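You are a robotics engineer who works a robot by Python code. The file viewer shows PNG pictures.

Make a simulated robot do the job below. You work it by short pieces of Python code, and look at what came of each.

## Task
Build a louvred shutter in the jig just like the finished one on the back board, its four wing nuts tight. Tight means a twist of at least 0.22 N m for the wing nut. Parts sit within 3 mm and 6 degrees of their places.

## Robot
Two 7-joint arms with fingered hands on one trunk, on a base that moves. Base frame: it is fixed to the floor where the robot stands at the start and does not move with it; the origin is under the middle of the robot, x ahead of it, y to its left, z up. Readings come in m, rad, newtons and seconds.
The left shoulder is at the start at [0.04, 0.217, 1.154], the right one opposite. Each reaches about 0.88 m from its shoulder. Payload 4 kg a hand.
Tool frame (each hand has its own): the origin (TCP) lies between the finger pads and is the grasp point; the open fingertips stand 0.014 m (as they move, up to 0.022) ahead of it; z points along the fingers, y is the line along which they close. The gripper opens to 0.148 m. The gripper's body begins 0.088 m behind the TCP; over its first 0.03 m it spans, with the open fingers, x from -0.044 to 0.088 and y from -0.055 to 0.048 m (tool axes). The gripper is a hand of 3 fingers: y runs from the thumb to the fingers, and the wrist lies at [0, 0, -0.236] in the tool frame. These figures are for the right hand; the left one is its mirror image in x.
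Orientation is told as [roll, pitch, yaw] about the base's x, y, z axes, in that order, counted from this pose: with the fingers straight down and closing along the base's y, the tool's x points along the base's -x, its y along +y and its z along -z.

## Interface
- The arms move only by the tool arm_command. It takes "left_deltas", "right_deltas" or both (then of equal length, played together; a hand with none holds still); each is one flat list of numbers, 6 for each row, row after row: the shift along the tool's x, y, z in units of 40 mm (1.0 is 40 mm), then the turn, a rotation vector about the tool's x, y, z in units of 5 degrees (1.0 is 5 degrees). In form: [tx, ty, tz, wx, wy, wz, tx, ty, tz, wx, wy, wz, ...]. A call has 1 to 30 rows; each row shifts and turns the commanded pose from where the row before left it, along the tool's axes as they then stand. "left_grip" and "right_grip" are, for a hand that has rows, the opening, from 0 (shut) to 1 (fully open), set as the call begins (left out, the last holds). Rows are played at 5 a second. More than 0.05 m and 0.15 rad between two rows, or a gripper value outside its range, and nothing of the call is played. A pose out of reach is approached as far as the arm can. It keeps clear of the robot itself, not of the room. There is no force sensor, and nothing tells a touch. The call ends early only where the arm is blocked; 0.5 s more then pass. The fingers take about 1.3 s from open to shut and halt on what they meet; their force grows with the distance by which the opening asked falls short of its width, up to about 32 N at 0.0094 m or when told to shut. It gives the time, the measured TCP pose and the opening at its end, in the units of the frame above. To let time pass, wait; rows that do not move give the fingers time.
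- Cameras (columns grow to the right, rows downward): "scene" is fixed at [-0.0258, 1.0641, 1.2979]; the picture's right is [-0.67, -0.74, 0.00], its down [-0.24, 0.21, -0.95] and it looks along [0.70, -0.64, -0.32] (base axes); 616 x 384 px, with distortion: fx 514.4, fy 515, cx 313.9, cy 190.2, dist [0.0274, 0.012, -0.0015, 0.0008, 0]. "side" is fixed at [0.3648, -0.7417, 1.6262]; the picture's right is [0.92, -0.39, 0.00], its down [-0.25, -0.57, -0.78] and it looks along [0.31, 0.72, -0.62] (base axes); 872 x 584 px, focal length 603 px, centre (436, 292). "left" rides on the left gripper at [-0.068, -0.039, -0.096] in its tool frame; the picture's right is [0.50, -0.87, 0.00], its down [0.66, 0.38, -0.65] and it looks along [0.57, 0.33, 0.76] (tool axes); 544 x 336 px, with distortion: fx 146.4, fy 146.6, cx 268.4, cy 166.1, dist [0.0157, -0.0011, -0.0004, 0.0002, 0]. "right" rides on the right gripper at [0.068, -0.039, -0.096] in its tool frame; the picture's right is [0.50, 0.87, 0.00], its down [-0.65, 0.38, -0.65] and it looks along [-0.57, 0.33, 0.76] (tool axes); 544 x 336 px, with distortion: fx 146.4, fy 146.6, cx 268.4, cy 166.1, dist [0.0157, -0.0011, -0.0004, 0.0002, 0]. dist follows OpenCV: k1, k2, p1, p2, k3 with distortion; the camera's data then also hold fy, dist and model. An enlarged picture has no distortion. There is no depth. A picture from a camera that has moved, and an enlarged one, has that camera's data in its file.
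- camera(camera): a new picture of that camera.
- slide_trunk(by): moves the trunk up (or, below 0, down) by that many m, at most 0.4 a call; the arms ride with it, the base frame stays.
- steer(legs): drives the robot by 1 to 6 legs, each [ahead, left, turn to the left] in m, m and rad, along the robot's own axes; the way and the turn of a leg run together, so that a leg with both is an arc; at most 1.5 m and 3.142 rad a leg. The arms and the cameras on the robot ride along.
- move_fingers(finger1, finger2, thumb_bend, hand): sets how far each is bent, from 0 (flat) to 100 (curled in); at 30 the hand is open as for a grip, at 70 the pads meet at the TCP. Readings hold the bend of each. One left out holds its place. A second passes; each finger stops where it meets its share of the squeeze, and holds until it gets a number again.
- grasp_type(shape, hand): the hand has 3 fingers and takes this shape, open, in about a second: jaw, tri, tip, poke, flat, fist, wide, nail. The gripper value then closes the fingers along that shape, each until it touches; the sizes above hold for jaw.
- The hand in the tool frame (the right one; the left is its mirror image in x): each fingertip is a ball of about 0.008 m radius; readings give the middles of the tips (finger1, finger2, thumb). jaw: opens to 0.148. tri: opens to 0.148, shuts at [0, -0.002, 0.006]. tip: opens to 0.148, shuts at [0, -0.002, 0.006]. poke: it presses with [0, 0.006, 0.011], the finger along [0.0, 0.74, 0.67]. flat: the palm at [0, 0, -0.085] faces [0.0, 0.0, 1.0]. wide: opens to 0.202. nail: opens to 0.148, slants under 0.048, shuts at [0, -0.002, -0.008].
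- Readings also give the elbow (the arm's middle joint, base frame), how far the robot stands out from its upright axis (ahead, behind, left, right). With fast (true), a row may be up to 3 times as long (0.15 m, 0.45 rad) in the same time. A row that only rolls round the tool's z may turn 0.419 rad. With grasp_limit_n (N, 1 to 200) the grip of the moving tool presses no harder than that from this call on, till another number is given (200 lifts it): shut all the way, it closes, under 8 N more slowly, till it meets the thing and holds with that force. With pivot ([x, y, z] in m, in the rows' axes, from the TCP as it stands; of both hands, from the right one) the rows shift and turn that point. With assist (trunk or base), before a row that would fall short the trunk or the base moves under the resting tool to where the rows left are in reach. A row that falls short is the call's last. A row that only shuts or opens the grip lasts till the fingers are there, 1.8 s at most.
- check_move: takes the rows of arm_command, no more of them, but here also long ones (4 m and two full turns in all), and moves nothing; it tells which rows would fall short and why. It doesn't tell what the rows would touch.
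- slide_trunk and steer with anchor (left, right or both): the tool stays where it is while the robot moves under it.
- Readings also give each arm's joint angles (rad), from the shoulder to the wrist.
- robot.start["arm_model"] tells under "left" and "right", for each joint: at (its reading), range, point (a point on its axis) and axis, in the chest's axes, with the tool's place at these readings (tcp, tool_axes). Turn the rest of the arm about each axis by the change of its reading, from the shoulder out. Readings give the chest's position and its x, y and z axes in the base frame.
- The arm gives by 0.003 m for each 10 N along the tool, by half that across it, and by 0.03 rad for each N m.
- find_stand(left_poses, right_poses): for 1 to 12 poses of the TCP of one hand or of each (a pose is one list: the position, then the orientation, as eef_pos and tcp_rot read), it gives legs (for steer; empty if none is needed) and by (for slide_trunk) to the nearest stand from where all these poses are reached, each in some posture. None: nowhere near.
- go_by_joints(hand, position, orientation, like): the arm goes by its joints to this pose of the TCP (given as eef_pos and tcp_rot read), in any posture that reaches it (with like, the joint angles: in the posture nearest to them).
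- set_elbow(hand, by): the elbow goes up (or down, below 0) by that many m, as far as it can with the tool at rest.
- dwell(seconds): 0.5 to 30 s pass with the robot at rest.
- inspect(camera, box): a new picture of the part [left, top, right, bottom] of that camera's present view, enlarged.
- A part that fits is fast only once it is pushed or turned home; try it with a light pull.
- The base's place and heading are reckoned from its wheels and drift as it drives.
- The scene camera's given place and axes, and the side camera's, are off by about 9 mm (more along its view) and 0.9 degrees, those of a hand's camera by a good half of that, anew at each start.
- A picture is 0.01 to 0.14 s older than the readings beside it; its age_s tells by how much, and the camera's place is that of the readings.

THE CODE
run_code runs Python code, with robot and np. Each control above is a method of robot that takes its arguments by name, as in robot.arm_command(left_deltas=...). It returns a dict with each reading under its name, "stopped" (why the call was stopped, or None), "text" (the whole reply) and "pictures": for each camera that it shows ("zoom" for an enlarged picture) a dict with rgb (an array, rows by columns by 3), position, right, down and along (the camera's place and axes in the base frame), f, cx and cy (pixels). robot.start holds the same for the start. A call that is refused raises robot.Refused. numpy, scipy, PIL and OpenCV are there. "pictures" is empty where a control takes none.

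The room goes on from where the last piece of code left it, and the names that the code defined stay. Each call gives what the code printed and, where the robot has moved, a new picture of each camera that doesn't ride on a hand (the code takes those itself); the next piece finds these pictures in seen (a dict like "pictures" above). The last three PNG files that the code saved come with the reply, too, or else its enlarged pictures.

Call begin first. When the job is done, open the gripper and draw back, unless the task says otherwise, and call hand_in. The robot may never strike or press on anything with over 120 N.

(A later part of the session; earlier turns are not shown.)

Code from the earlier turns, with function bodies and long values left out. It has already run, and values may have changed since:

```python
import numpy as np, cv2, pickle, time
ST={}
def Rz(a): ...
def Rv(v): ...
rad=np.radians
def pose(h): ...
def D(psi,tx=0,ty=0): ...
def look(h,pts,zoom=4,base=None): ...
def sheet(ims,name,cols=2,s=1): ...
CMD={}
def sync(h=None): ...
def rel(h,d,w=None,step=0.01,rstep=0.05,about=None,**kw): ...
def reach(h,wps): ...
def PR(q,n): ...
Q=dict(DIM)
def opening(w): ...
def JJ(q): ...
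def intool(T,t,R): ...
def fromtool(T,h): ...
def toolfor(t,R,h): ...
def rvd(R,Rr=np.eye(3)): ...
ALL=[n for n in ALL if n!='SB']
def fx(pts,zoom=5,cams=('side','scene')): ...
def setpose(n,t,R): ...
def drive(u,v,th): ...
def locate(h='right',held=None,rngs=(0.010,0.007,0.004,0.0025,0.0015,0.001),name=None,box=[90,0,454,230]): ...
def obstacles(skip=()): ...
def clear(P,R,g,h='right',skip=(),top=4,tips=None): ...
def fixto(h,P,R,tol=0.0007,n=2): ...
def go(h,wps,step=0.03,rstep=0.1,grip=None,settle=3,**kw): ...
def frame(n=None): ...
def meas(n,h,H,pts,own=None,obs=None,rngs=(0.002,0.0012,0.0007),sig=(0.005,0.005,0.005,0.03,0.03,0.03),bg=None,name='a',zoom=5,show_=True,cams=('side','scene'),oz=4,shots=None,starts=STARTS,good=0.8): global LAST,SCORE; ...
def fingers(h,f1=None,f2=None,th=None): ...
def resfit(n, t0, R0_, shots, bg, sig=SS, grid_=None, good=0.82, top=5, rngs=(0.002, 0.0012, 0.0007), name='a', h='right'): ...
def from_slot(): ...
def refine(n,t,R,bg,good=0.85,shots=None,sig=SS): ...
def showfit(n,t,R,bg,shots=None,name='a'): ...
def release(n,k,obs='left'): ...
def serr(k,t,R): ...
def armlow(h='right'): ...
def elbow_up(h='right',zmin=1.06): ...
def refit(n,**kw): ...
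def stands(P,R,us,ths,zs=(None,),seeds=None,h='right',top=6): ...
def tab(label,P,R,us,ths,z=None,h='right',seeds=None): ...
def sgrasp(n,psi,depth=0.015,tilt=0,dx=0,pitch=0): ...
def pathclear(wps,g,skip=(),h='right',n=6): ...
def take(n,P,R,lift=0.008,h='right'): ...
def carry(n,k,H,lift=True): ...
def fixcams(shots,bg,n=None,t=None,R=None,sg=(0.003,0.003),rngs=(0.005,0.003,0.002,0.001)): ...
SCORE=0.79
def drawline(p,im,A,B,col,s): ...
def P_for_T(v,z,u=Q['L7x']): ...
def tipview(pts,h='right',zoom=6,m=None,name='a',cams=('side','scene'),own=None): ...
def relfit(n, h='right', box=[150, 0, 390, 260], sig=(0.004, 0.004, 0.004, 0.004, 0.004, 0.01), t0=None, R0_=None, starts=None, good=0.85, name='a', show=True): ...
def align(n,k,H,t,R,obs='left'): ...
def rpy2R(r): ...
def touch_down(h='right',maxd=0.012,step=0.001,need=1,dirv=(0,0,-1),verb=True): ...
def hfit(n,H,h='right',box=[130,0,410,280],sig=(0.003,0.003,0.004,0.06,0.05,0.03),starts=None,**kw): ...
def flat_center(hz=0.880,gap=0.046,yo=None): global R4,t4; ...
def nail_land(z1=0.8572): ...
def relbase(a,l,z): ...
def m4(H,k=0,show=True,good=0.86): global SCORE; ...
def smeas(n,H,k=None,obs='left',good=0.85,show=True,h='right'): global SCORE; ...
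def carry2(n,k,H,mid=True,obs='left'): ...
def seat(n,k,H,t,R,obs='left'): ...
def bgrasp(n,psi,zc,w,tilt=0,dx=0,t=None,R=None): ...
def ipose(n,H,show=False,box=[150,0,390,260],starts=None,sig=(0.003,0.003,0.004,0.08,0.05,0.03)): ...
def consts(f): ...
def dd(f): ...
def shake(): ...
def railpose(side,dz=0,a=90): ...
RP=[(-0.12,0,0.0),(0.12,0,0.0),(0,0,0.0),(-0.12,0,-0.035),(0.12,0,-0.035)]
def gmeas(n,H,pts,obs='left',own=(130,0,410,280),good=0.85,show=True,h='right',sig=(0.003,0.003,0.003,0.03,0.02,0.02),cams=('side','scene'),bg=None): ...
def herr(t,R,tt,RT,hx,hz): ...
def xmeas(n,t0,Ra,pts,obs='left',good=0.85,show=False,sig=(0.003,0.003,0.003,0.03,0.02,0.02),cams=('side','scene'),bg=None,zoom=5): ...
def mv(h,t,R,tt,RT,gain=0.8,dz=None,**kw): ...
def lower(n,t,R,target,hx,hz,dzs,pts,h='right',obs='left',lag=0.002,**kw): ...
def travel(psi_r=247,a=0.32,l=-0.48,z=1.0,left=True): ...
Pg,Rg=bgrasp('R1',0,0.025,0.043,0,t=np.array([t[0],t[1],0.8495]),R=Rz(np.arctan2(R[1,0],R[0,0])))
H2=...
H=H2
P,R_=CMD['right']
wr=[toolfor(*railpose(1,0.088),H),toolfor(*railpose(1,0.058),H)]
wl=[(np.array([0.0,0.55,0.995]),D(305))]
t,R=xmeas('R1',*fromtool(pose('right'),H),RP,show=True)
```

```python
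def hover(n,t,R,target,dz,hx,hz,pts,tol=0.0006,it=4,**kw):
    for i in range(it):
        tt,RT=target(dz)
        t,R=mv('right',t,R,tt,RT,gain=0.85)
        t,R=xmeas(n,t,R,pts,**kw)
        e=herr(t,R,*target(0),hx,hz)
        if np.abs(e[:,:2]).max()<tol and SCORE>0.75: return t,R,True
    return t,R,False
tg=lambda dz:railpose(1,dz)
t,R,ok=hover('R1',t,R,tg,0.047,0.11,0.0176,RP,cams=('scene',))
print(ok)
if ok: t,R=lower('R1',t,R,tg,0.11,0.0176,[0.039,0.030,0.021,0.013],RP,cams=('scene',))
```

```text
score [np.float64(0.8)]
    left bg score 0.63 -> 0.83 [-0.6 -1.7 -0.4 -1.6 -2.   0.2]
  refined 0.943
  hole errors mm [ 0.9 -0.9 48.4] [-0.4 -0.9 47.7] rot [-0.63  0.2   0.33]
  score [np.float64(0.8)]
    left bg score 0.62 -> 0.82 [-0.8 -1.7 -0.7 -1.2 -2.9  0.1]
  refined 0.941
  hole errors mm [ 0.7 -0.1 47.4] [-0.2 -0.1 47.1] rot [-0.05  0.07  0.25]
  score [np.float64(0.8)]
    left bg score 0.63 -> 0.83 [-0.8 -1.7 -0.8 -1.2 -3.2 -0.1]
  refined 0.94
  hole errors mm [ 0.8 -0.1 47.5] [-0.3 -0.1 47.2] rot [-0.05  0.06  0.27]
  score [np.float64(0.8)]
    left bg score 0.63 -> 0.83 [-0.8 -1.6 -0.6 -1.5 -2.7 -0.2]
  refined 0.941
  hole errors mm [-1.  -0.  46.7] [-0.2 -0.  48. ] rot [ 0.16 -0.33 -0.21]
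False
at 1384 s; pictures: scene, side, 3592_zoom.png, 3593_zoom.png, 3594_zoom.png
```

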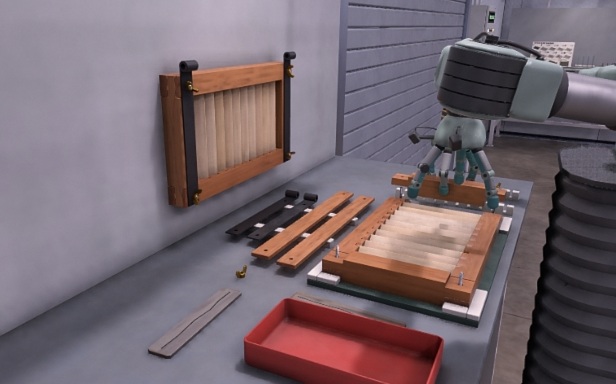

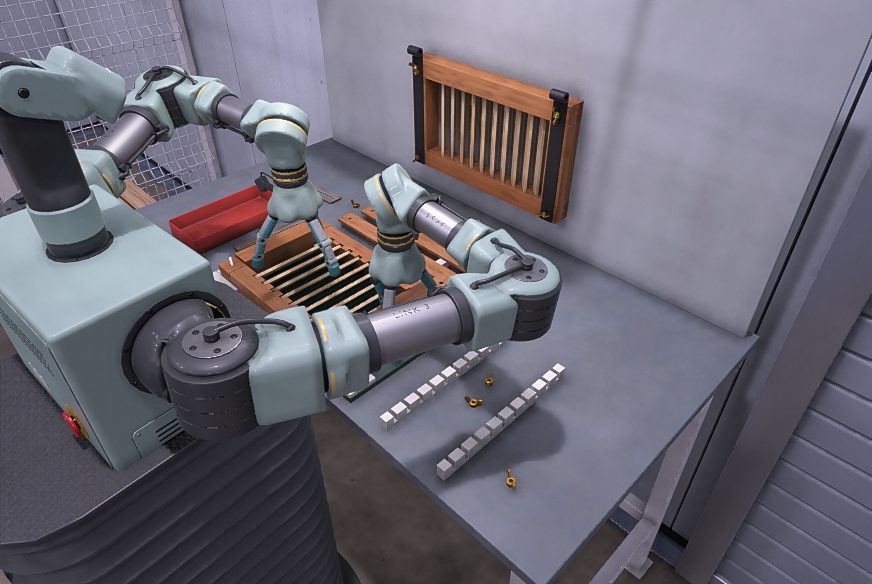

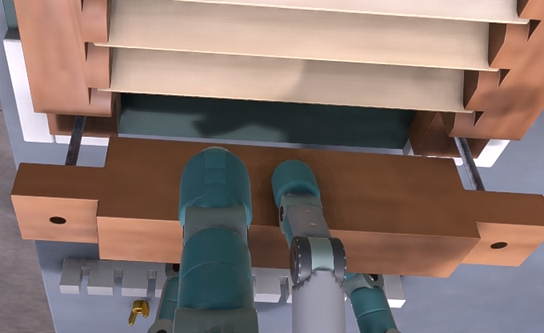

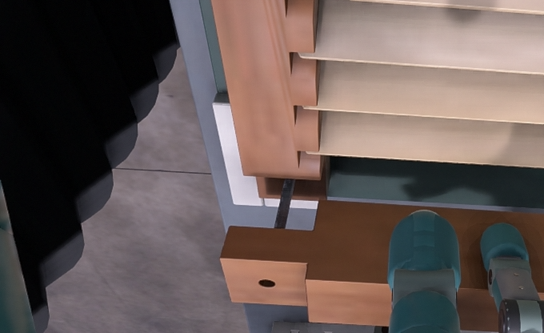

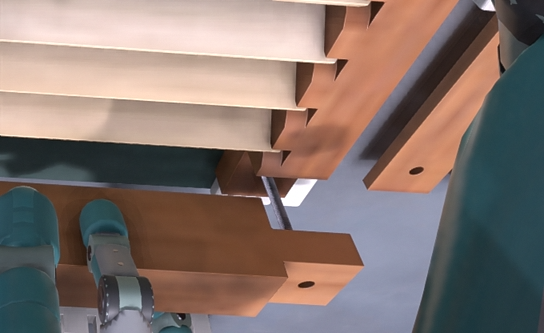

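```python
t,R=lower('R1',t,R,tg,0.11,0.0176,[0.039,0.030,0.021,0.012],RP,cams=('scene',))
```

```text
score [np.float64(0.81)]
    left bg score 0.66 -> 0.82 [-1.3 -1.5 -1.1 -1.6 -4.8 -0.5]
  refined 0.899
  hole errors mm [-0.1  0.2 38.6] [ 0.4  0.2 40. ] rot [ 0.13 -0.36 -0.15]
  dz 0.039 score 0.9 pred z 40.0 [[0.0342, 0.0218, 0.0058], [-0.0355, 0.022, 0.006], [-0.0005, -0.0317, 0.0068]]
  score [np.float64(0.77)]
    left bg score 0.68 -> 0.82 [-1.4 -1.6 -1.2 -1.6 -5.5 -0.3]
  refined 0.915
  hole errors mm [ 0.1 -0.1 27.8] [ 0.1 -0.1 30.8] rot [ 0.13 -0.78 -0.  ]
  dz 0.03 score 0.91 pred z 28.7 [[0.0331, 0.021, 0.0063], [-0.034, 0.0221, 0.0058], [0.0003, -0.0324, 0.0053]]
  score [np.float64(0.76)]
    left bg score 0.68 -> 0.83 [-0.8 -1.6 -0.3 -1.4 -1.8 -0.2]
  refined 0.896
  hole errors mm [-0.6 -0.1 19.9] [-0.2 -0.1 21.6] rot [ 0.48 -0.43 -0.09]
  dz 0.021 score 0.9 pred z 21.1 [[0.0331, 0.021, 0.0063], [-0.034, 0.0221, 0.0058], [0.0003, -0.0324, 0.0053]]
  score [np.float64(0.78)]
    left bg score 0.69 -> 0.82 [-0.8 -1.8 -0.5 -1.2 -2.2  0.2]
  refined 0.919
  hole errors mm [-0.6  0.3 11.5] [-0.1  0.2 11. ] rot [ 0.16  0.13 -0.13]
  dz 0.012 score 0.92 pred z 11.5 [[0.0331, 0.021, 0.0063], [-0.034, 0.0221, 0.0058], [0.0003, -0.0324, 0.0053]]
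at 1391 s; pictures: scene, side, a.png
```

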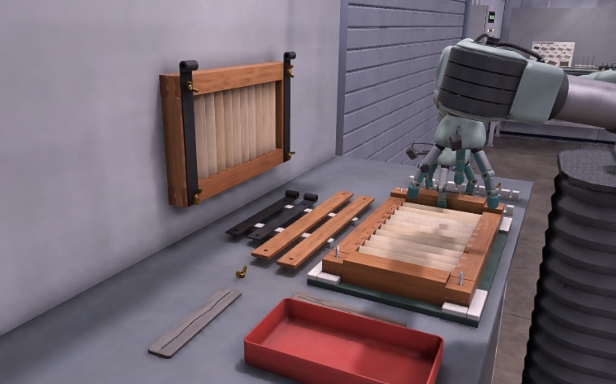

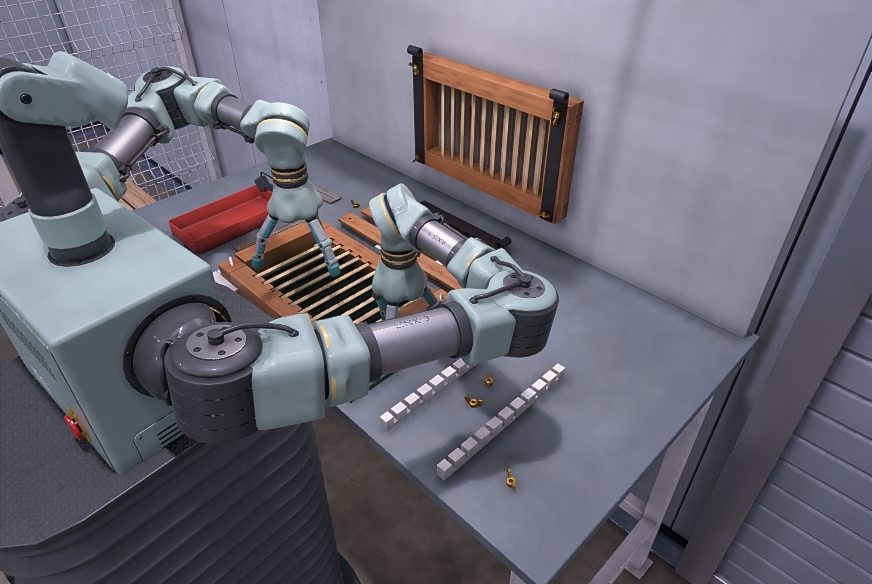

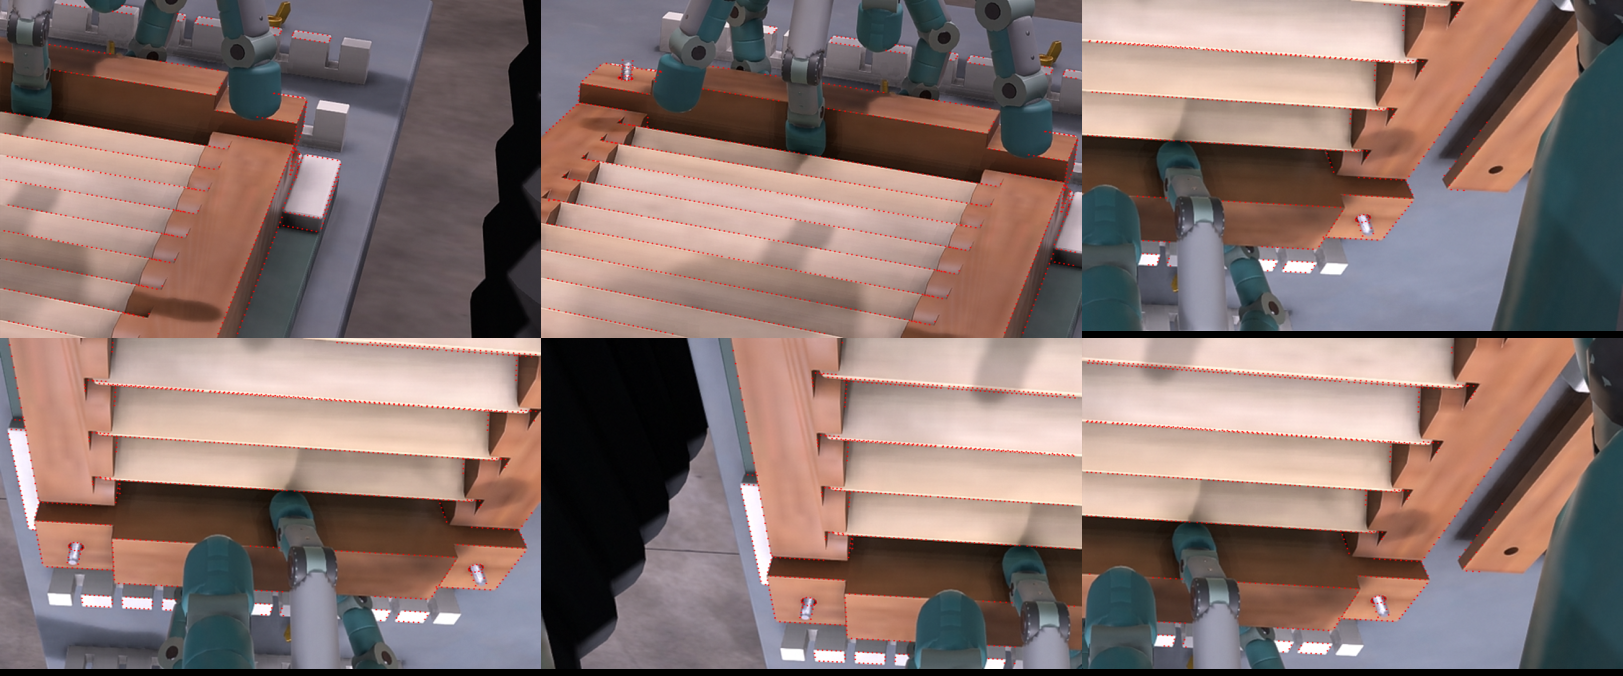

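```python
rel('right',(0,0,-0.0015))
fingers('right',50.5,50.5,54.3)
rel('right',(0,0,0.006),step=0.003)
t,R=xmeas('R1',*railpose(1),RP,cams=('scene',))
e=herr(t,R,*railpose(1),0.11,0.0176)
if e[:,2].max()<0.002 and SCORE>0.8:
    rel('right',(0,0,0.08),step=0.01)
    t,R=xmeas('R1',t,R,RP,cams=('scene',),show=True)
    e=herr(t,R,*railpose(1),0.11,0.0176)
    setpose('R1',t,R)
else: showfit('R1',t,R,frame('R1'))
```

```text
fingers [50.0, 50.0, 53.0] [[39.5, 23.1, 6.3], [-38.7, 22.8, 5.5], [-0.1, -39.2, 6.2]]
  score [np.float64(0.82)]
    left bg score 0.68 -> 0.80 [-0.9 -1.6 -0.5 -1.6 -2.7 -0.4]
  refined 0.907
  hole errors mm [-0.7 -0.2  0.5] [-0.1 -0.2 -0. ] rot [-0.39  0.12 -0.15]
  score [np.float64(0.84)]
    left bg score 0.68 -> 0.81 [-0.8 -1.5 -0.4 -1.6 -1.8 -0.6]
  refined 0.913
  hole errors mm [-0.8 -0.2  0.5] [-0.1 -0.2 -0. ] rot [-0.43  0.14 -0.16]
at 1398 s; pictures: scene, side, a.png
```

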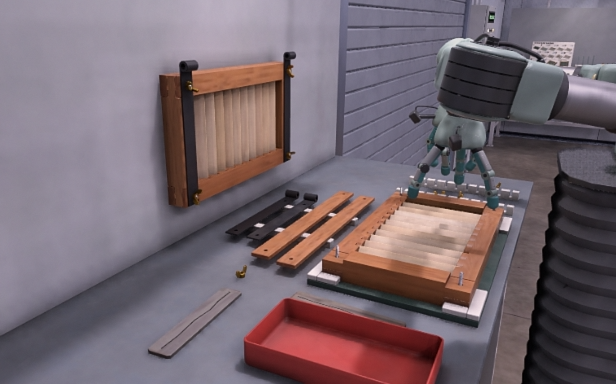

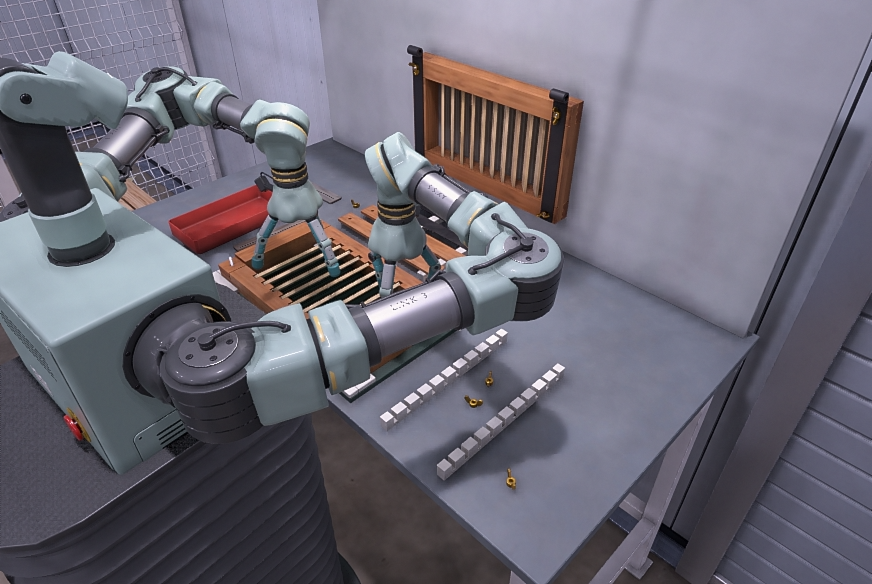

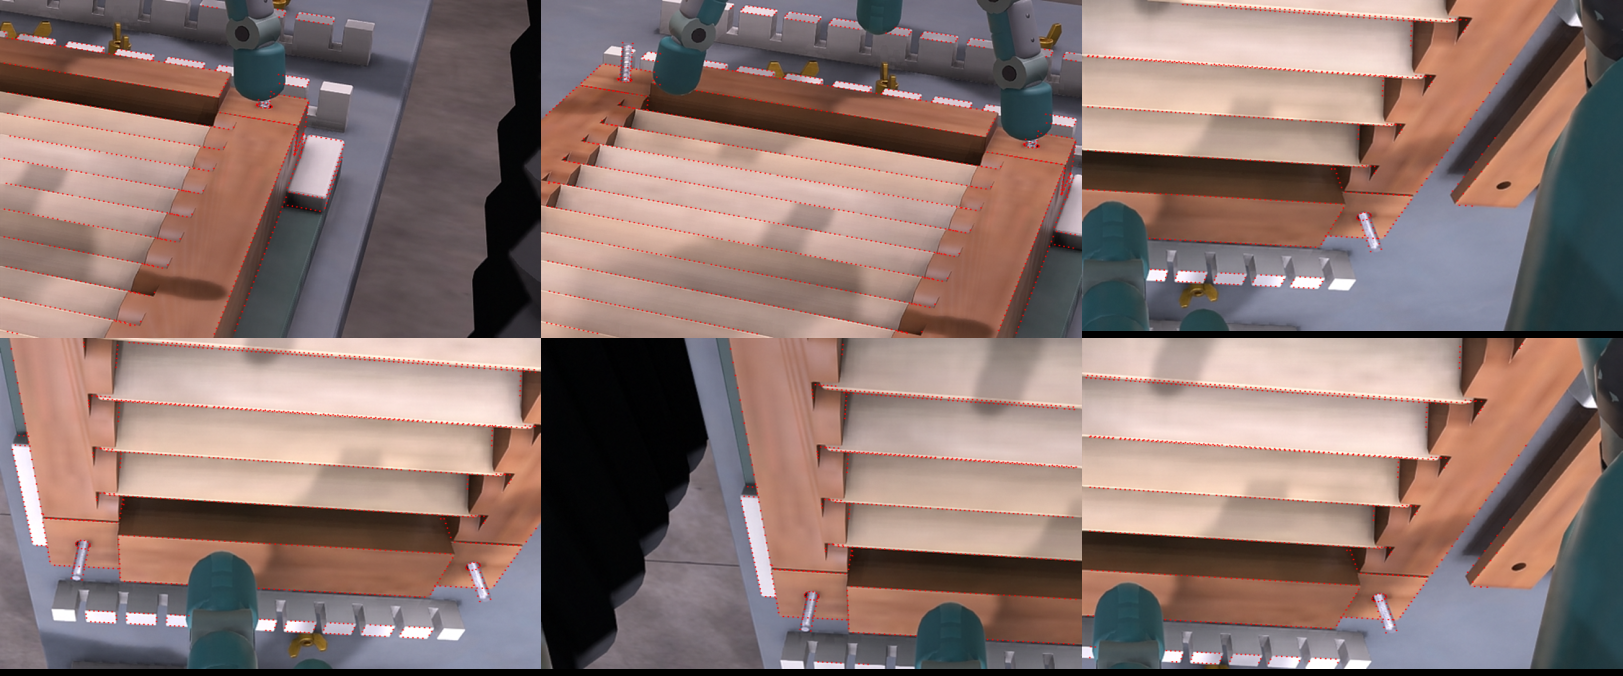

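```python
def cappose(front,dz=0,pitch=0): return np.array([-0.0002,0.4897 if front else 0.7097,0.8617+0.0351+dz]),Rv(np.array([0,rad(pitch),0]))
for psi in (270,90):
    Pg,Rg=bgrasp('C1',psi,0.002,0.040,0)
    print(psi,Pg,clear(Pg,Rg,opening(0.046)))
    Hn=intool((Pg,Rg),*PR(Q,'C1'))
    us=[-0.3,-0.2,-0.1,0,0.1]; ths=[0,15,30,45]
    tab('pick C1',Pg,Rg,us,ths)
    tab('front',*toolfor(*cappose(1,0.02),Hn),us,ths)
    tab('back',*toolfor(*cappose(0,0.02),Hn),us,ths)
Pg,Rg=bgrasp('C2',270,0.002,0.040,0); tab('pick C2',Pg,Rg,us,ths)
print([ (o[0]) for o in obstacles()] if isinstance(obstacles(),list) else obstacles().keys())
```

```text
270 [-0.0049  0.7929  0.8733] [('C2', -2.0), ('C1', 2.3), ('bench', 9.5), ('mat', 14.1)]
pick C1  cols th [0, 15, 30, 45]
  u -0.3 0.78/1.08  0.82/1.33  0.74/1.52  0.64/1.67
  u -0.2 0.76/1.12  0.80/1.38  0.74/1.60  0.73/1.79
  u -0.1 0.63/1.03  0.77/1.32  0.77/1.58  0.69/1.81
  u 0 0.36/0.77  0.76/1.15  0.79/1.46  0.72/1.73
  u 0.1    --      0.48/0.80  0.76/1.22  0.79/1.56
front  cols th [0, 15, 30, 45]
  u -0.3 0.03/2.49     --         --         --    
  u -0.2    --         --         --         --    
  u -0.1 0.07/2.45     --         --         --    
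  u 0 0.26/2.25  0.10/2.41     --         --    
  u 0.1 0.32/1.97  0.38/2.13  0.19/2.33     --    
back  cols th [0, 15, 30, 45]
  u -0.3 0.78/1.62  0.72/1.79  0.57/1.94  0.42/2.04
  u -0.2 0.76/1.66  0.67/1.84  0.49/2.02  0.34/2.17
  u -0.1 0.75/1.59  0.72/1.80  0.51/2.01  0.31/2.20
  u 0 0.57/1.42  0.75/1.65  0.62/1.89  0.39/2.12
  u 0.1 0.29/1.13  0.65/1.40  0.76/1.68  0.56/1.95
90 [-0.0049  0.8116  0.8733] [('C2', 2.3), ('C1', 2.3), ('bench', 9.5), ('mat', 11.2)]
pick C1  cols th [0, 15, 30, 45]
  u -0.3    --         --      0.00/1.43  0.05/1.58
  u -0.2 0.00/0.99  0.13/1.27  0.20/1.51  0.34/1.70
  u -0.1 0.08/0.88  0.27/1.21  0.39/1.49  0.42/1.73
  u 0 0.01/0.54  0.32/1.02  0.51/1.37  0.60/1.65
  u 0.1    --      0.19/0.59  0.51/1.12  0.70/1.47
front  cols th [0, 15, 30, 45]
  u -0.3 0.09/2.42     --         --         --    
  u -0.2 0.05/2.47     --         --         --    
  u -0.1 0.13/2.38     --         --         --    
  u 0 0.32/2.20  0.15/2.36     --         --    
  u 0.1 0.33/1.92  0.43/2.09  0.22/2.29  0.00/2.51
back  cols th [0, 15, 30, 45]
  u -0.3 0.09/1.53  0.11/1.71  0.23/1.86  0.19/1.97
  u -0.2 0.31/1.57  0.37/1.76  0.34/1.95  0.41/2.10
  u -0.1 0.47/1.50  0.57/1.72  0.58/1.93  0.38/2.13
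  u 0 0.53/1.33  0.68/1.57  0.70/1.82  0.46/2.06
  u 0.1 0.26/1.02  0.63/1.31  0.71/1.61  0.63/1.88
pick C2  cols th [0, 15, 30, 45]
  u -0.3 0.24/0.27  0.82/0.88  0.81/1.16  0.78/1.35
  u -0.2 0.42/0.46  0.79/0.96  0.81/1.26  0.81/1.49
  u -0.1    --      0.78/0.90  0.82/1.25  0.74/1.52
  u 0    --      0.61/0.64  0.79/1.12  0.78/1.45
  u 0.1    --         --      0.78/0.83  0.82/1.27
['C1', 'C2', 'P1', 'P1', 'P2', 'P2', 'SB', 'SB', 'SB', 'SB', 'SB', 'SA', 'SA', 'SA', 'SA', 'SA', 'L1', 'L1', 'L3', 'L3', 'L2', 'L2', 'L6', 'L6', 'L5', 'L5', 'L7', 'L7', 'L4', 'L4', 'L8', 'L8', 'L9', 'L9', 'R2', 'R2', 'R2', 'L10', 'L10', 'R1', 'R1', 'R1', 'SAbolt', 'SAbolt', 'SBbolt', 'SBbolt', 'jig', 'jig', 'jig', 'jig', 'jig', 'jig', 'jig', 'jig', 'jig', 'jig', 'jig', 'jig', 'jig', 'jig', 'jig', 'jig', 'jig', 'jig', 'jig', 'jig', 'jig', 'jig', 'jig', 'jig', 'jig', 'jig', 'jig', 'jig', 'jig', 'jig', 'mat', 'bench', 'wall', 'model', 'tray', 'modelnuts', 'modelnuts']
at 1398 s; pictures: none, as the robot has not moved
```

```python
sync()
go('left',[(np.array([-0.1,0.5,1.04]),D(330)),(relbase(0.27,0.40,1.05),D(350))])
go('right',[(np.array([0.25,0.66,1.0]),D(30))])
drive(0.1,0.162,24)
go('right',[(np.array([0.0,0.74,1.0]),D(90))])
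_=locate('right')
fingers('right',54.2,54.2,49)
Pg,Rg=bgrasp('C1',90,0.002,0.040,0)
print(reach('right',[(Pg,Rg)]))
go('right',[(Pg+np.array([0,0.002,0.03]),Rg)],step=0.015)
fixto('right',Pg+np.array([0,0.002,0.03]),Rg,n=1)
print(ST['right_elbow'],ST['right_joint angles'])
t,R,T=relfit('C1',box=[110,0,430,300])
```

```text
base [ 0.103  0.167 24.112] None []
locate n 2127 med 0.10 shift [ 1.97 -2.45  0.14] base [ 0.1046  0.1644 24.2535]
fingers [54.0, 54.0, 49.0] [[32.2, 19.4, 5.8], [-32.2, 19.1, 6.6], [-0.1, -46.3, 6.0]]
(True, 'every row is in reach')
fixto [-0.2 -1.7  1.1] [ 0. -1. -2.]
[0.674, 0.0341, 1.1728] [1.592, 0.325, -1.745, 0.949, -1.988, 1.731, -2.639]
  relfit [0.93] [-0.   0.3  0.8] [ 0.   -0.17 -0.08]
at 1413 s; pictures: scene, side, a.png
```

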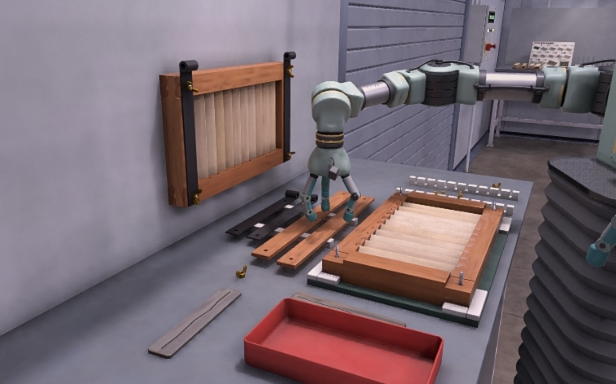

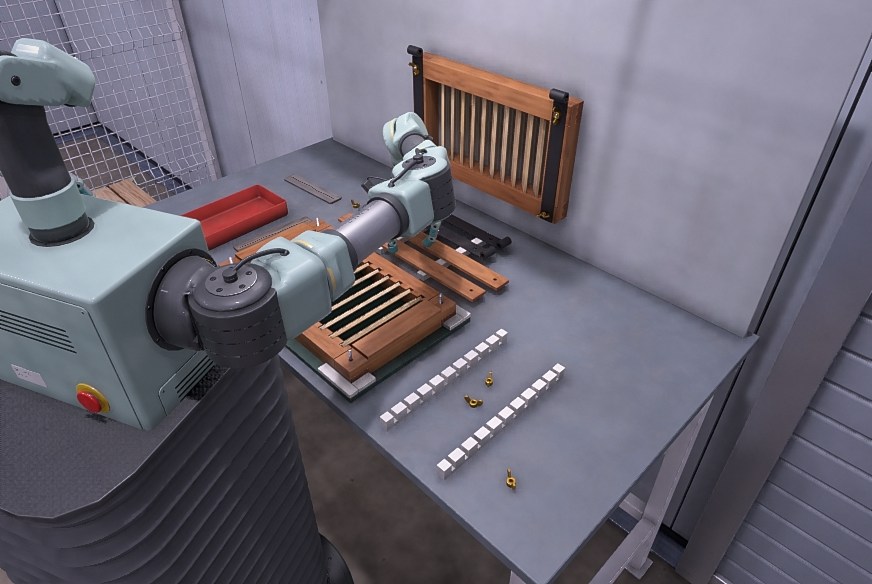

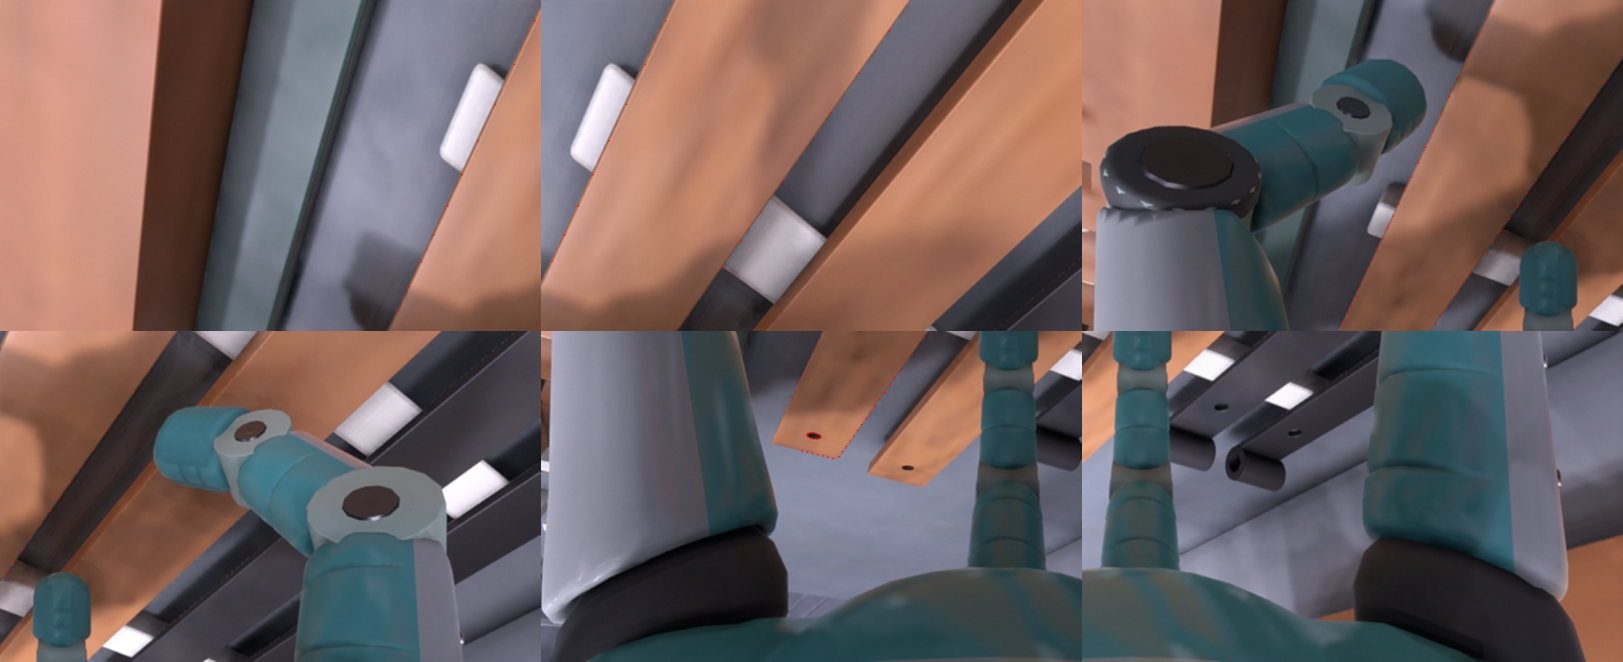

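```python
def tips(h='right'): return np.array(ST[h+'_fingertips'])
def descend(P,R,h='right',stops=(0.014,0.007,0.0),step=0.004):
    f0=tips(h).copy()
    for d in stops:
        Pd=P-R[:,2]*d
        e=Pd-pose(h)[0]
        rel(h,e*np.array([0.6,0.6,1]),step=step)
        ch=np.abs(tips(h)-f0).max()
        print('  at',d,np.round((pose(h)[0]-Pd)*1000,1),'touch' if ch>1e-6 else '')
        if ch>1e-6: print(tips(h)); return False
    return True
Pt=Pg+np.array([0,0.0022+0.0003,0.0005])
ok=descend(Pt,Rg)
def ballview(h='right',pts=None,zoom=6,cams=('side','scene'),own=True,name='a'):
    P,R=pose(h); c=[P+R@q for q in tips(h)]
    ims=[]
    for s in fx(pts or [np.mean(c,0)],zoom=zoom,cams=cams):
        for p in s: ims.append(cv2.resize(p['rgb'],(816,int(816*p['rgb'].shape[0]/p['rgb'].shape[1]))))
    if own:
        for p in look(h,[P+R@np.array([0,0,0.006])],zoom=3): ims.append(cv2.resize(p['rgb'],(816,504)))
    sheet(ims,name,cols=2)
ballview()
```

```text
at 0.014 [-0.7 -0.   2. ] 
  at 0.007 [ 0.  -0.5 -0.9] 
  at 0.0 [0.2 1.  0.6] touch
[[ 0.0318  0.0195  0.0059]
 [-0.0331  0.0195  0.006 ]
 [-0.0001 -0.0463  0.006 ]]
at 1416 s; pictures: scene, side, a.png
```

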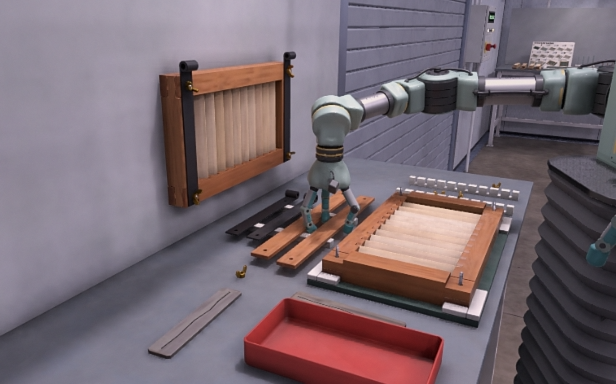

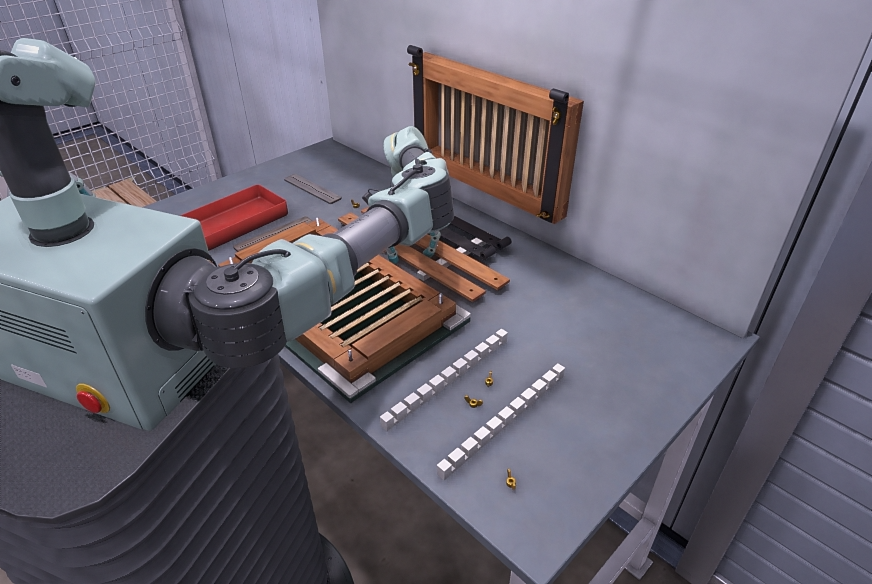

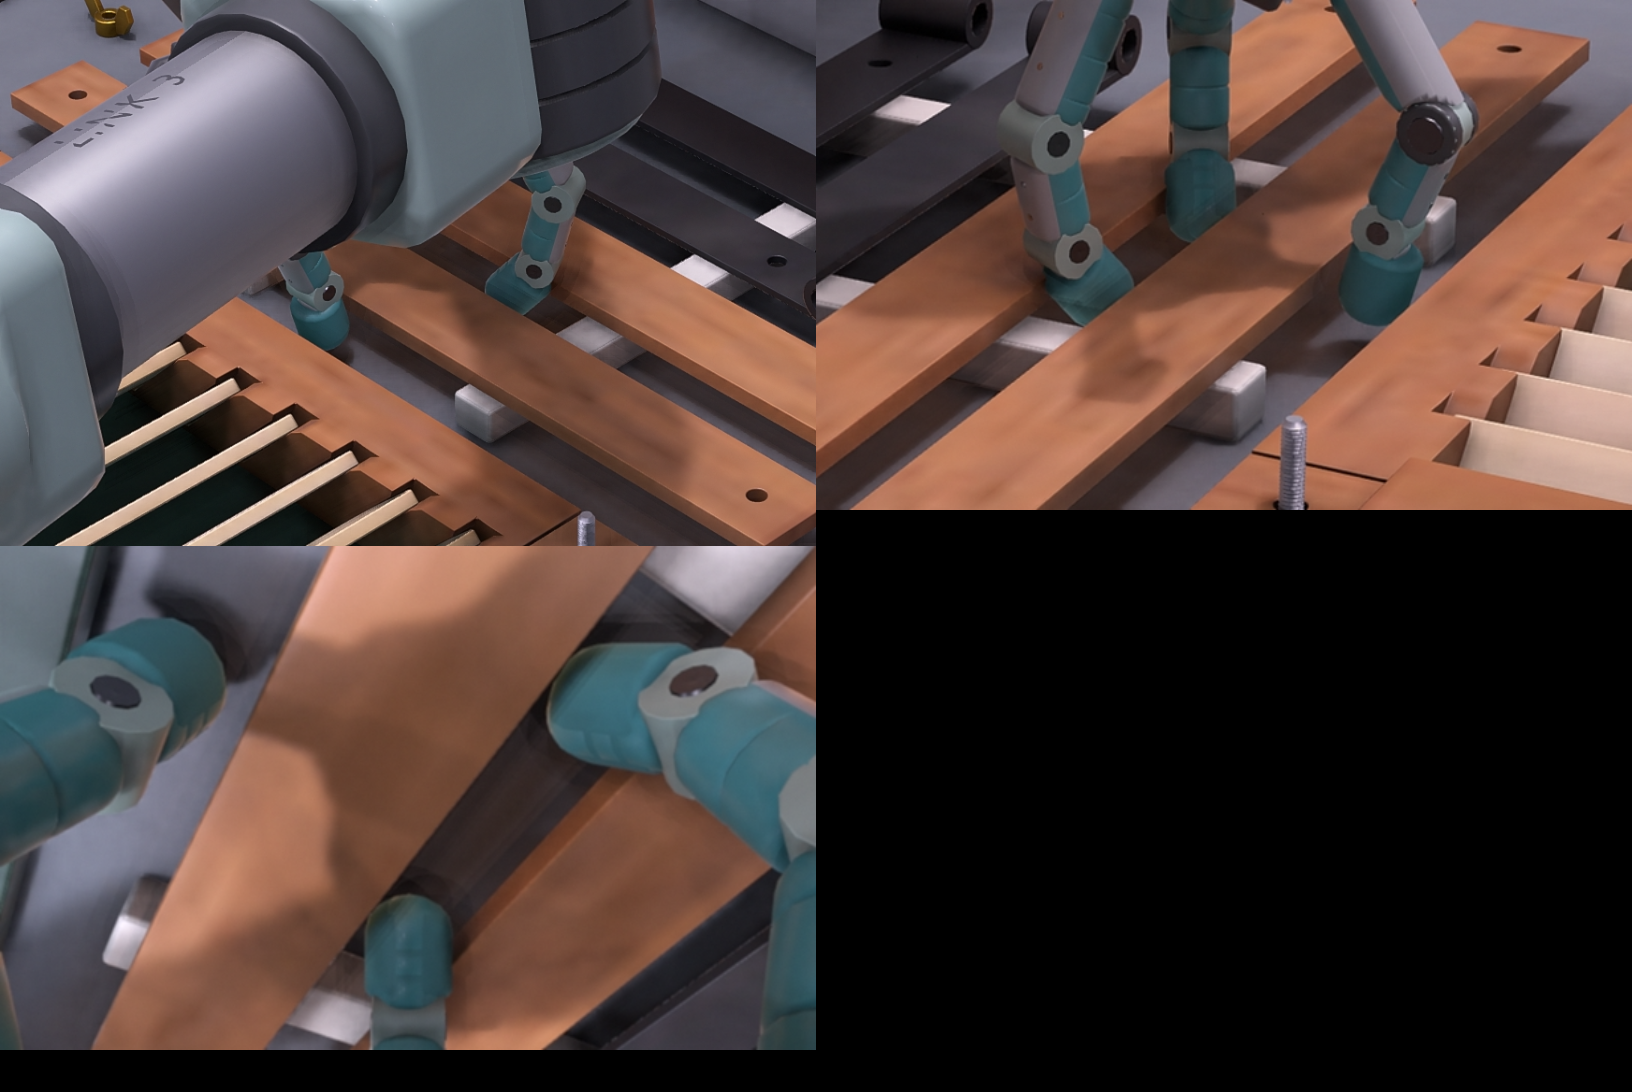

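```python
rel('right',(0,-0.0035,-0.0008))
print(pose('right')[0]-Pg,tips())
fingers('right',None,None,53)
rel('right',(0,-0.0015,0))
fingers('right',None,None,57.5)
ALL.remove('C1')
rel('right',(0,0,0.014),step=0.003)
H=(np.array([0,-0.0065,0.008]),np.diag([-1,1,-1.]))
def ipose(n,H,show=False,box=[150,0,390,260],starts=None,sig=(0.003,0.003,0.003,0.04,0.03,0.02)):
    T=pose('right'); t0,Ra=fromtool(T,H)
    t,R,T=relfit(n,box=box,t0=t0,R0_=Ra,sig=sig,show=show,starts=starts or [(0,0,0,0,0,0),(0,0.0015,0,0,0,0),(0,-0.0015,0,0,0,0),(0,0,-0.002,0,0,0),(0,0,0.002,0,0,0),(0,0.003,0,0,0,0),(0,-0.003,0,0,0,0),(0,0,-0.002,0,0.03,0),(0,0,-0.002,0,-0.03,0)])
    H=intool(T,t,R); B=np.diag([1,-1,-1.]) if H[1][0,0]>0 else np.diag([-1,1,-1.])
    print('   H',np.round(H[0]*1000,1),rvd(H[1]@B),ST['right_fingertips'])
    return H
H=ipose('C1',H,show=True,box=[110,0,430,320])
```

```text
[ 0.0001 -0.0003  0.0004] [[ 0.0318  0.0195  0.0059]
 [-0.0331  0.0195  0.006 ]
 [-0.0001 -0.0463  0.006 ]]
fingers [54.0, 54.0, 53.0] [[31.8, 19.5, 5.9], [-33.1, 19.5, 6.0], [0.2, -39.6, 6.1]]
fingers [53.0, 53.0, 57.0] [[33.0, 20.5, 6.4], [-32.6, 19.8, 6.2], [0.0, -32.2, 5.9]]
  relfit [0.95] [-0.8 -1.  -0. ] [-2.37 -0.26  0.07]
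   H [ 1.5 -6.6  8.2] [ 2.37 -0.3   0.01] [[0.033, 0.0205, 0.0064], [-0.0326, 0.0198, 0.0062], [0.0, -0.0322, 0.0059]]
at 1422 s; pictures: scene, side, a.png
```

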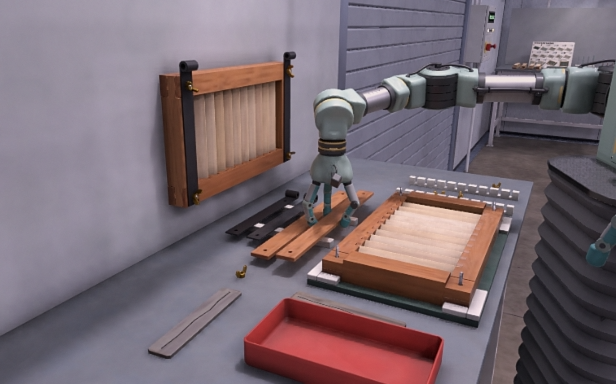

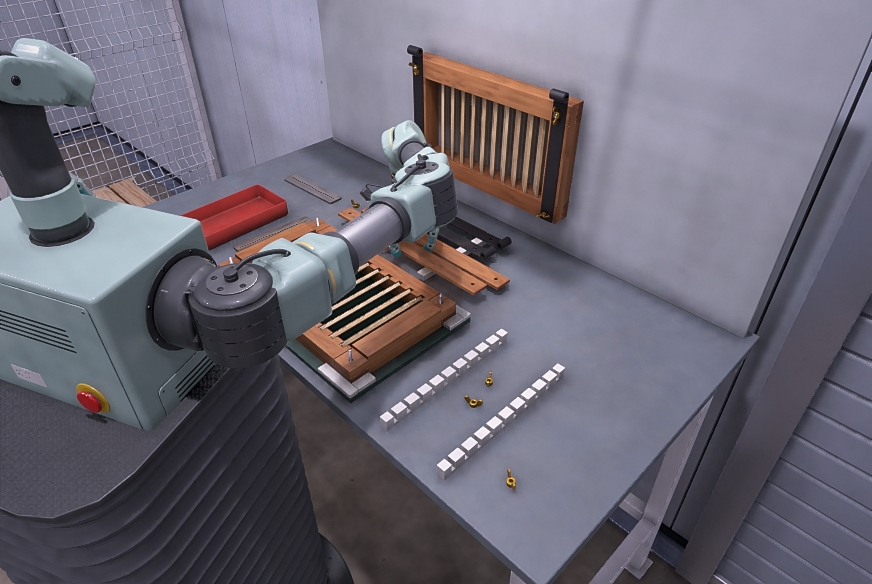

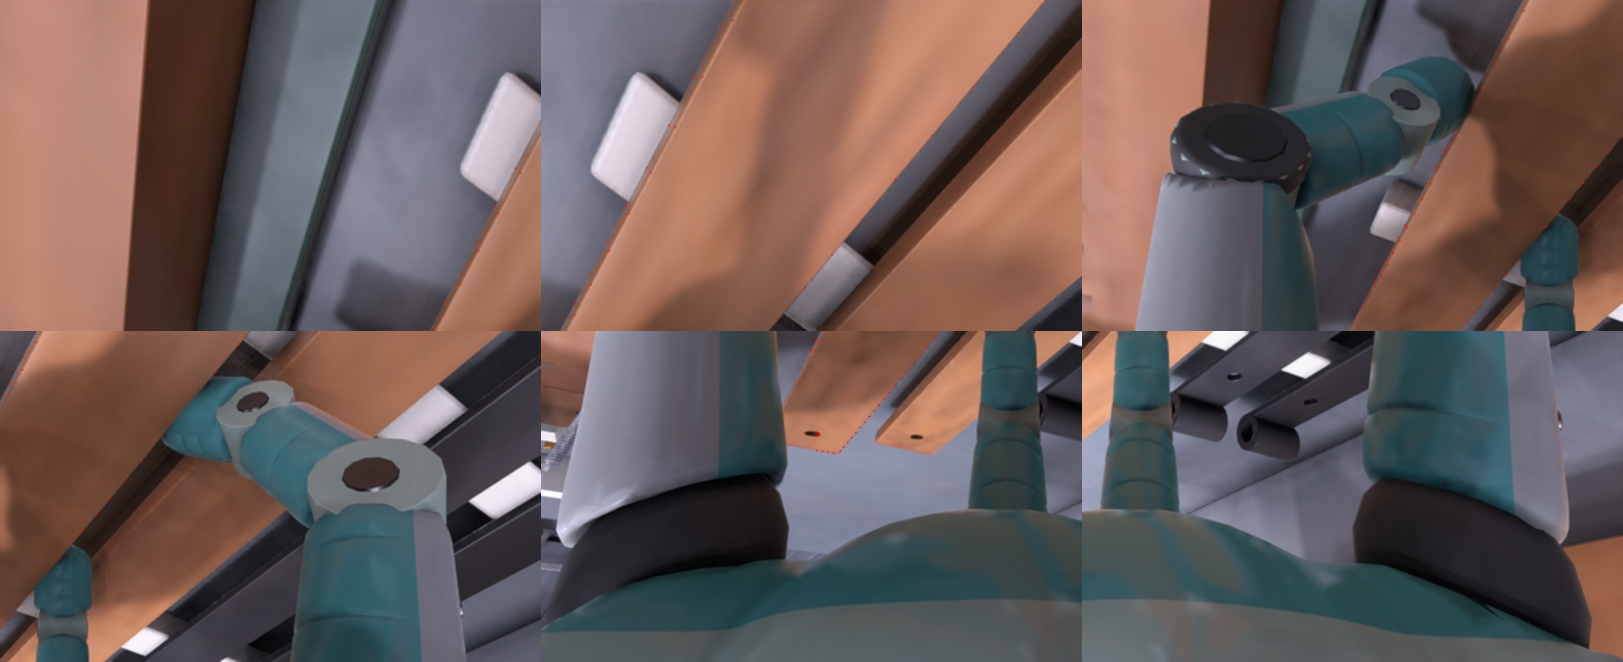

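```python
P,R_=CMD['right']
go('right',[(P+np.array([0,-0.004,0.06]),R_)],step=0.008,settle=0)
sync()
tg=lambda dz,p=0:cappose(0,dz,p)
wr=[toolfor(*tg(0.045),H),toolfor(*tg(0.034),H)]
print(reach('right',wr))
go('right',wr,step=0.01,rstep=0.05,settle=4)
CP=[(-0.198,0,-0.01),(0.198,0,-0.01),(0,0,0)]
t,R=xmeas('C1',*fromtool(pose('right'),H),CP,obs=None,show=True,zoom=6,sig=(0.003,0.003,0.003,0.02,0.02,0.02))
e=herr(t,R,*tg(0),0.198,0)
print(tips())
```

```text
(True, 'every row is in reach')
  score [np.float64(0.98)]
  refined 0.977
  hole errors mm [ 0.5 -0.9 36.6] [ 0.5  0.8 35.8] rot [0.76 0.12 0.25]
[[ 0.033   0.0205  0.0064]
 [-0.0326  0.0198  0.0062]
 [ 0.     -0.0322  0.0059]]
at 1427 s; pictures: scene, side, a.png
```

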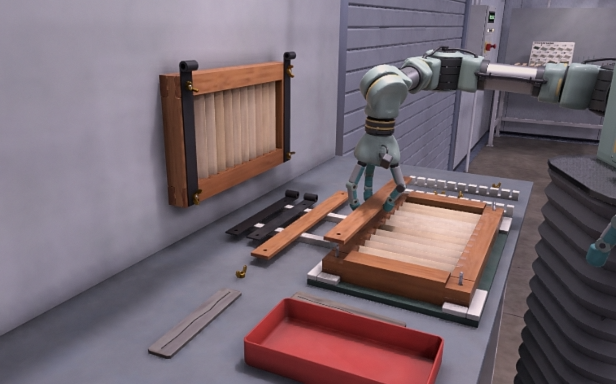

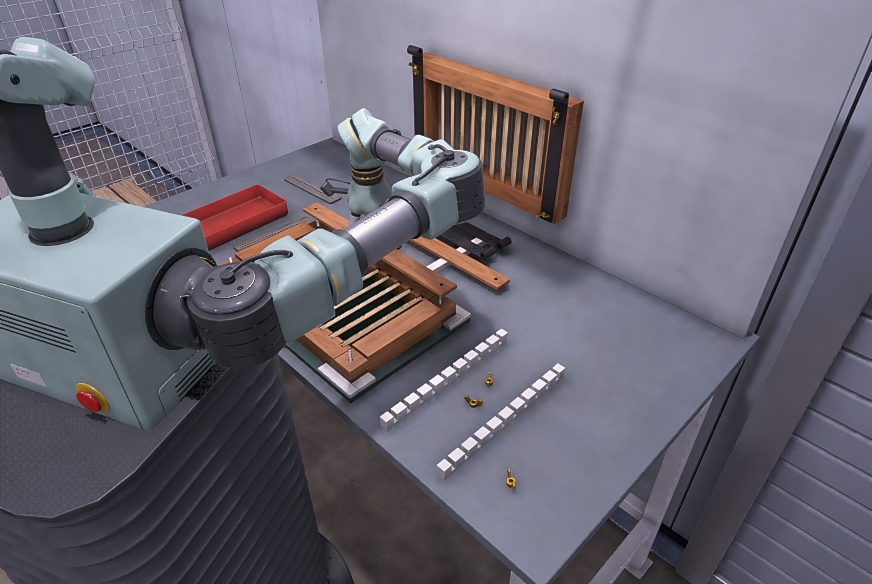

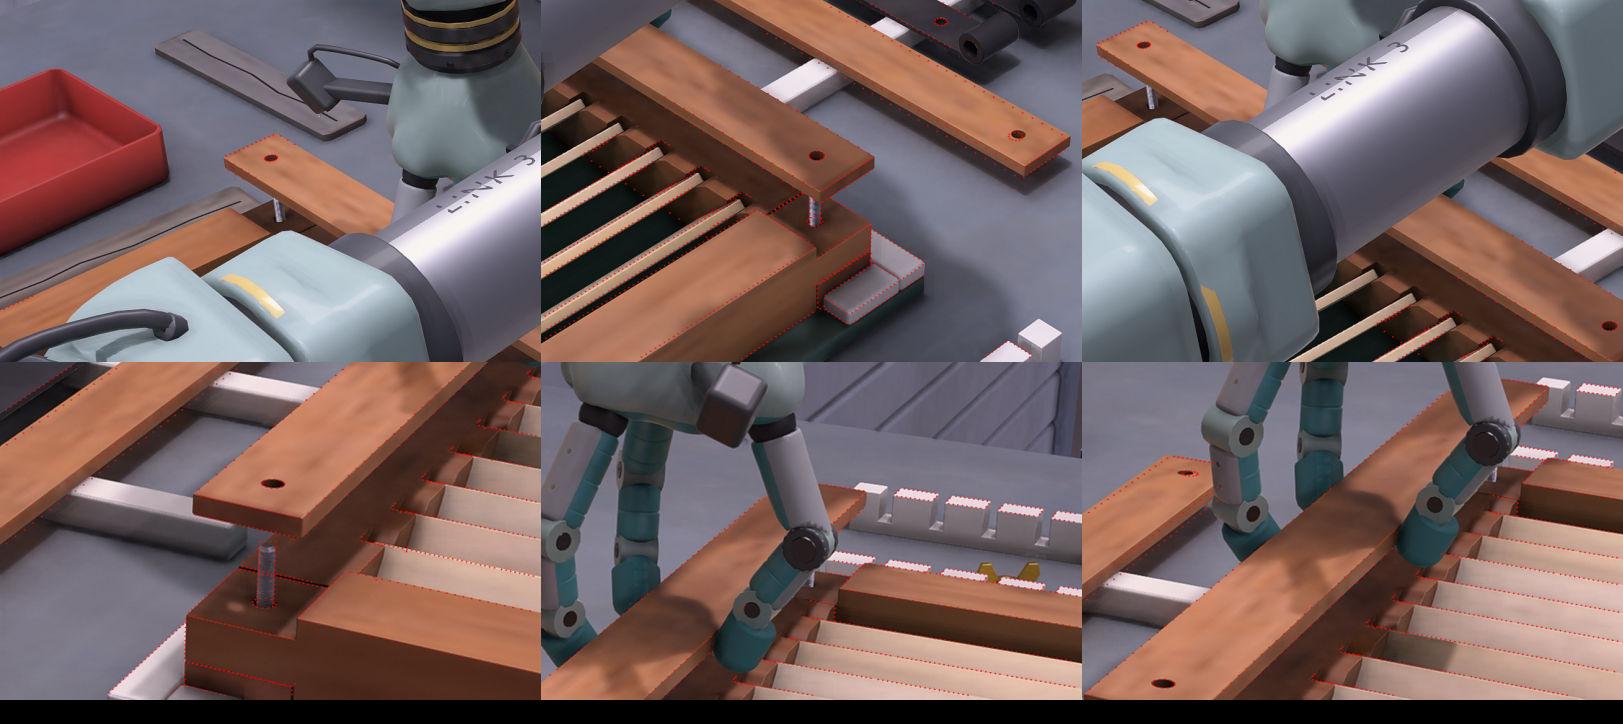

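```python
def stilefit(n):
    t0,Ra=PR(Q,n)
    bg=frame(n)
    a,b=meas(n,None,(t0,Ra),[(-0.198,0,0.045),(0.198,0,0.045)],own=None,obs=None,bg=bg,show_=False,rngs=(0.0015,0.001,0.0007),good=0.5,starts=[(0,0,0,0,0,0)],sig=(0.002,0.002,0.0003,0.003,0.001,0.005),zoom=6)
    print(n,np.round((a-t0)*1000,2),rvd(b@Ra.T),[np.round(a+b@np.array([x,0,0.06]),4) for x in (-0.1981,0.1981)])
    return a,b
sa=stilefit('SA'); sb=stilefit('SB')
t,R,ok=hover('C1',t,R,tg,0.0285,0.198,0,CP,tol=0.0007,it=4,obs=None,zoom=6,sig=(0.003,0.003,0.003,0.02,0.02,0.02))
print(ok)
```

```text
score [np.float64(0.69)]
SA [ 0.08 -0.3  -0.06] [-0.19 -0.02 -0.12] [array([-0.198 ,  0.7101,  0.9213]), array([0.1982, 0.7091, 0.9215])]
  score [np.float64(0.86)]
SB [-0.14 -0.24  0.1 ] [-0.08  0.05  0.07] [array([-0.1985,  0.4896,  0.9218]), array([0.1977, 0.49  , 0.9217])]
  score [np.float64(0.98)]
  refined 0.981
  hole errors mm [-0.3  0.8 29.7] [-0.3 -0.8 28.8] rot [ 0.18  0.13 -0.23]
  score [np.float64(0.98)]
  refined 0.982
  hole errors mm [ 0.1  0.  29.2] [ 0.1 -1.4 28.3] rot [ 0.14  0.14 -0.2 ]
  score [np.float64(0.98)]
  refined 0.982
  hole errors mm [ 0.6 -0.1 28.5] [ 0.6  1.9 28.1] rot [0.13 0.06 0.29]
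  score [np.float64(0.97)]
  refined 0.966
  hole errors mm [ 0.2  0.4 28.1] [ 0.2 -1.  29.7] rot [-0.36 -0.23 -0.2 ]
False
at 1432 s; pictures: scene, side, 3765_zoom.png, 3766_zoom.png, 3767_zoom.png
```

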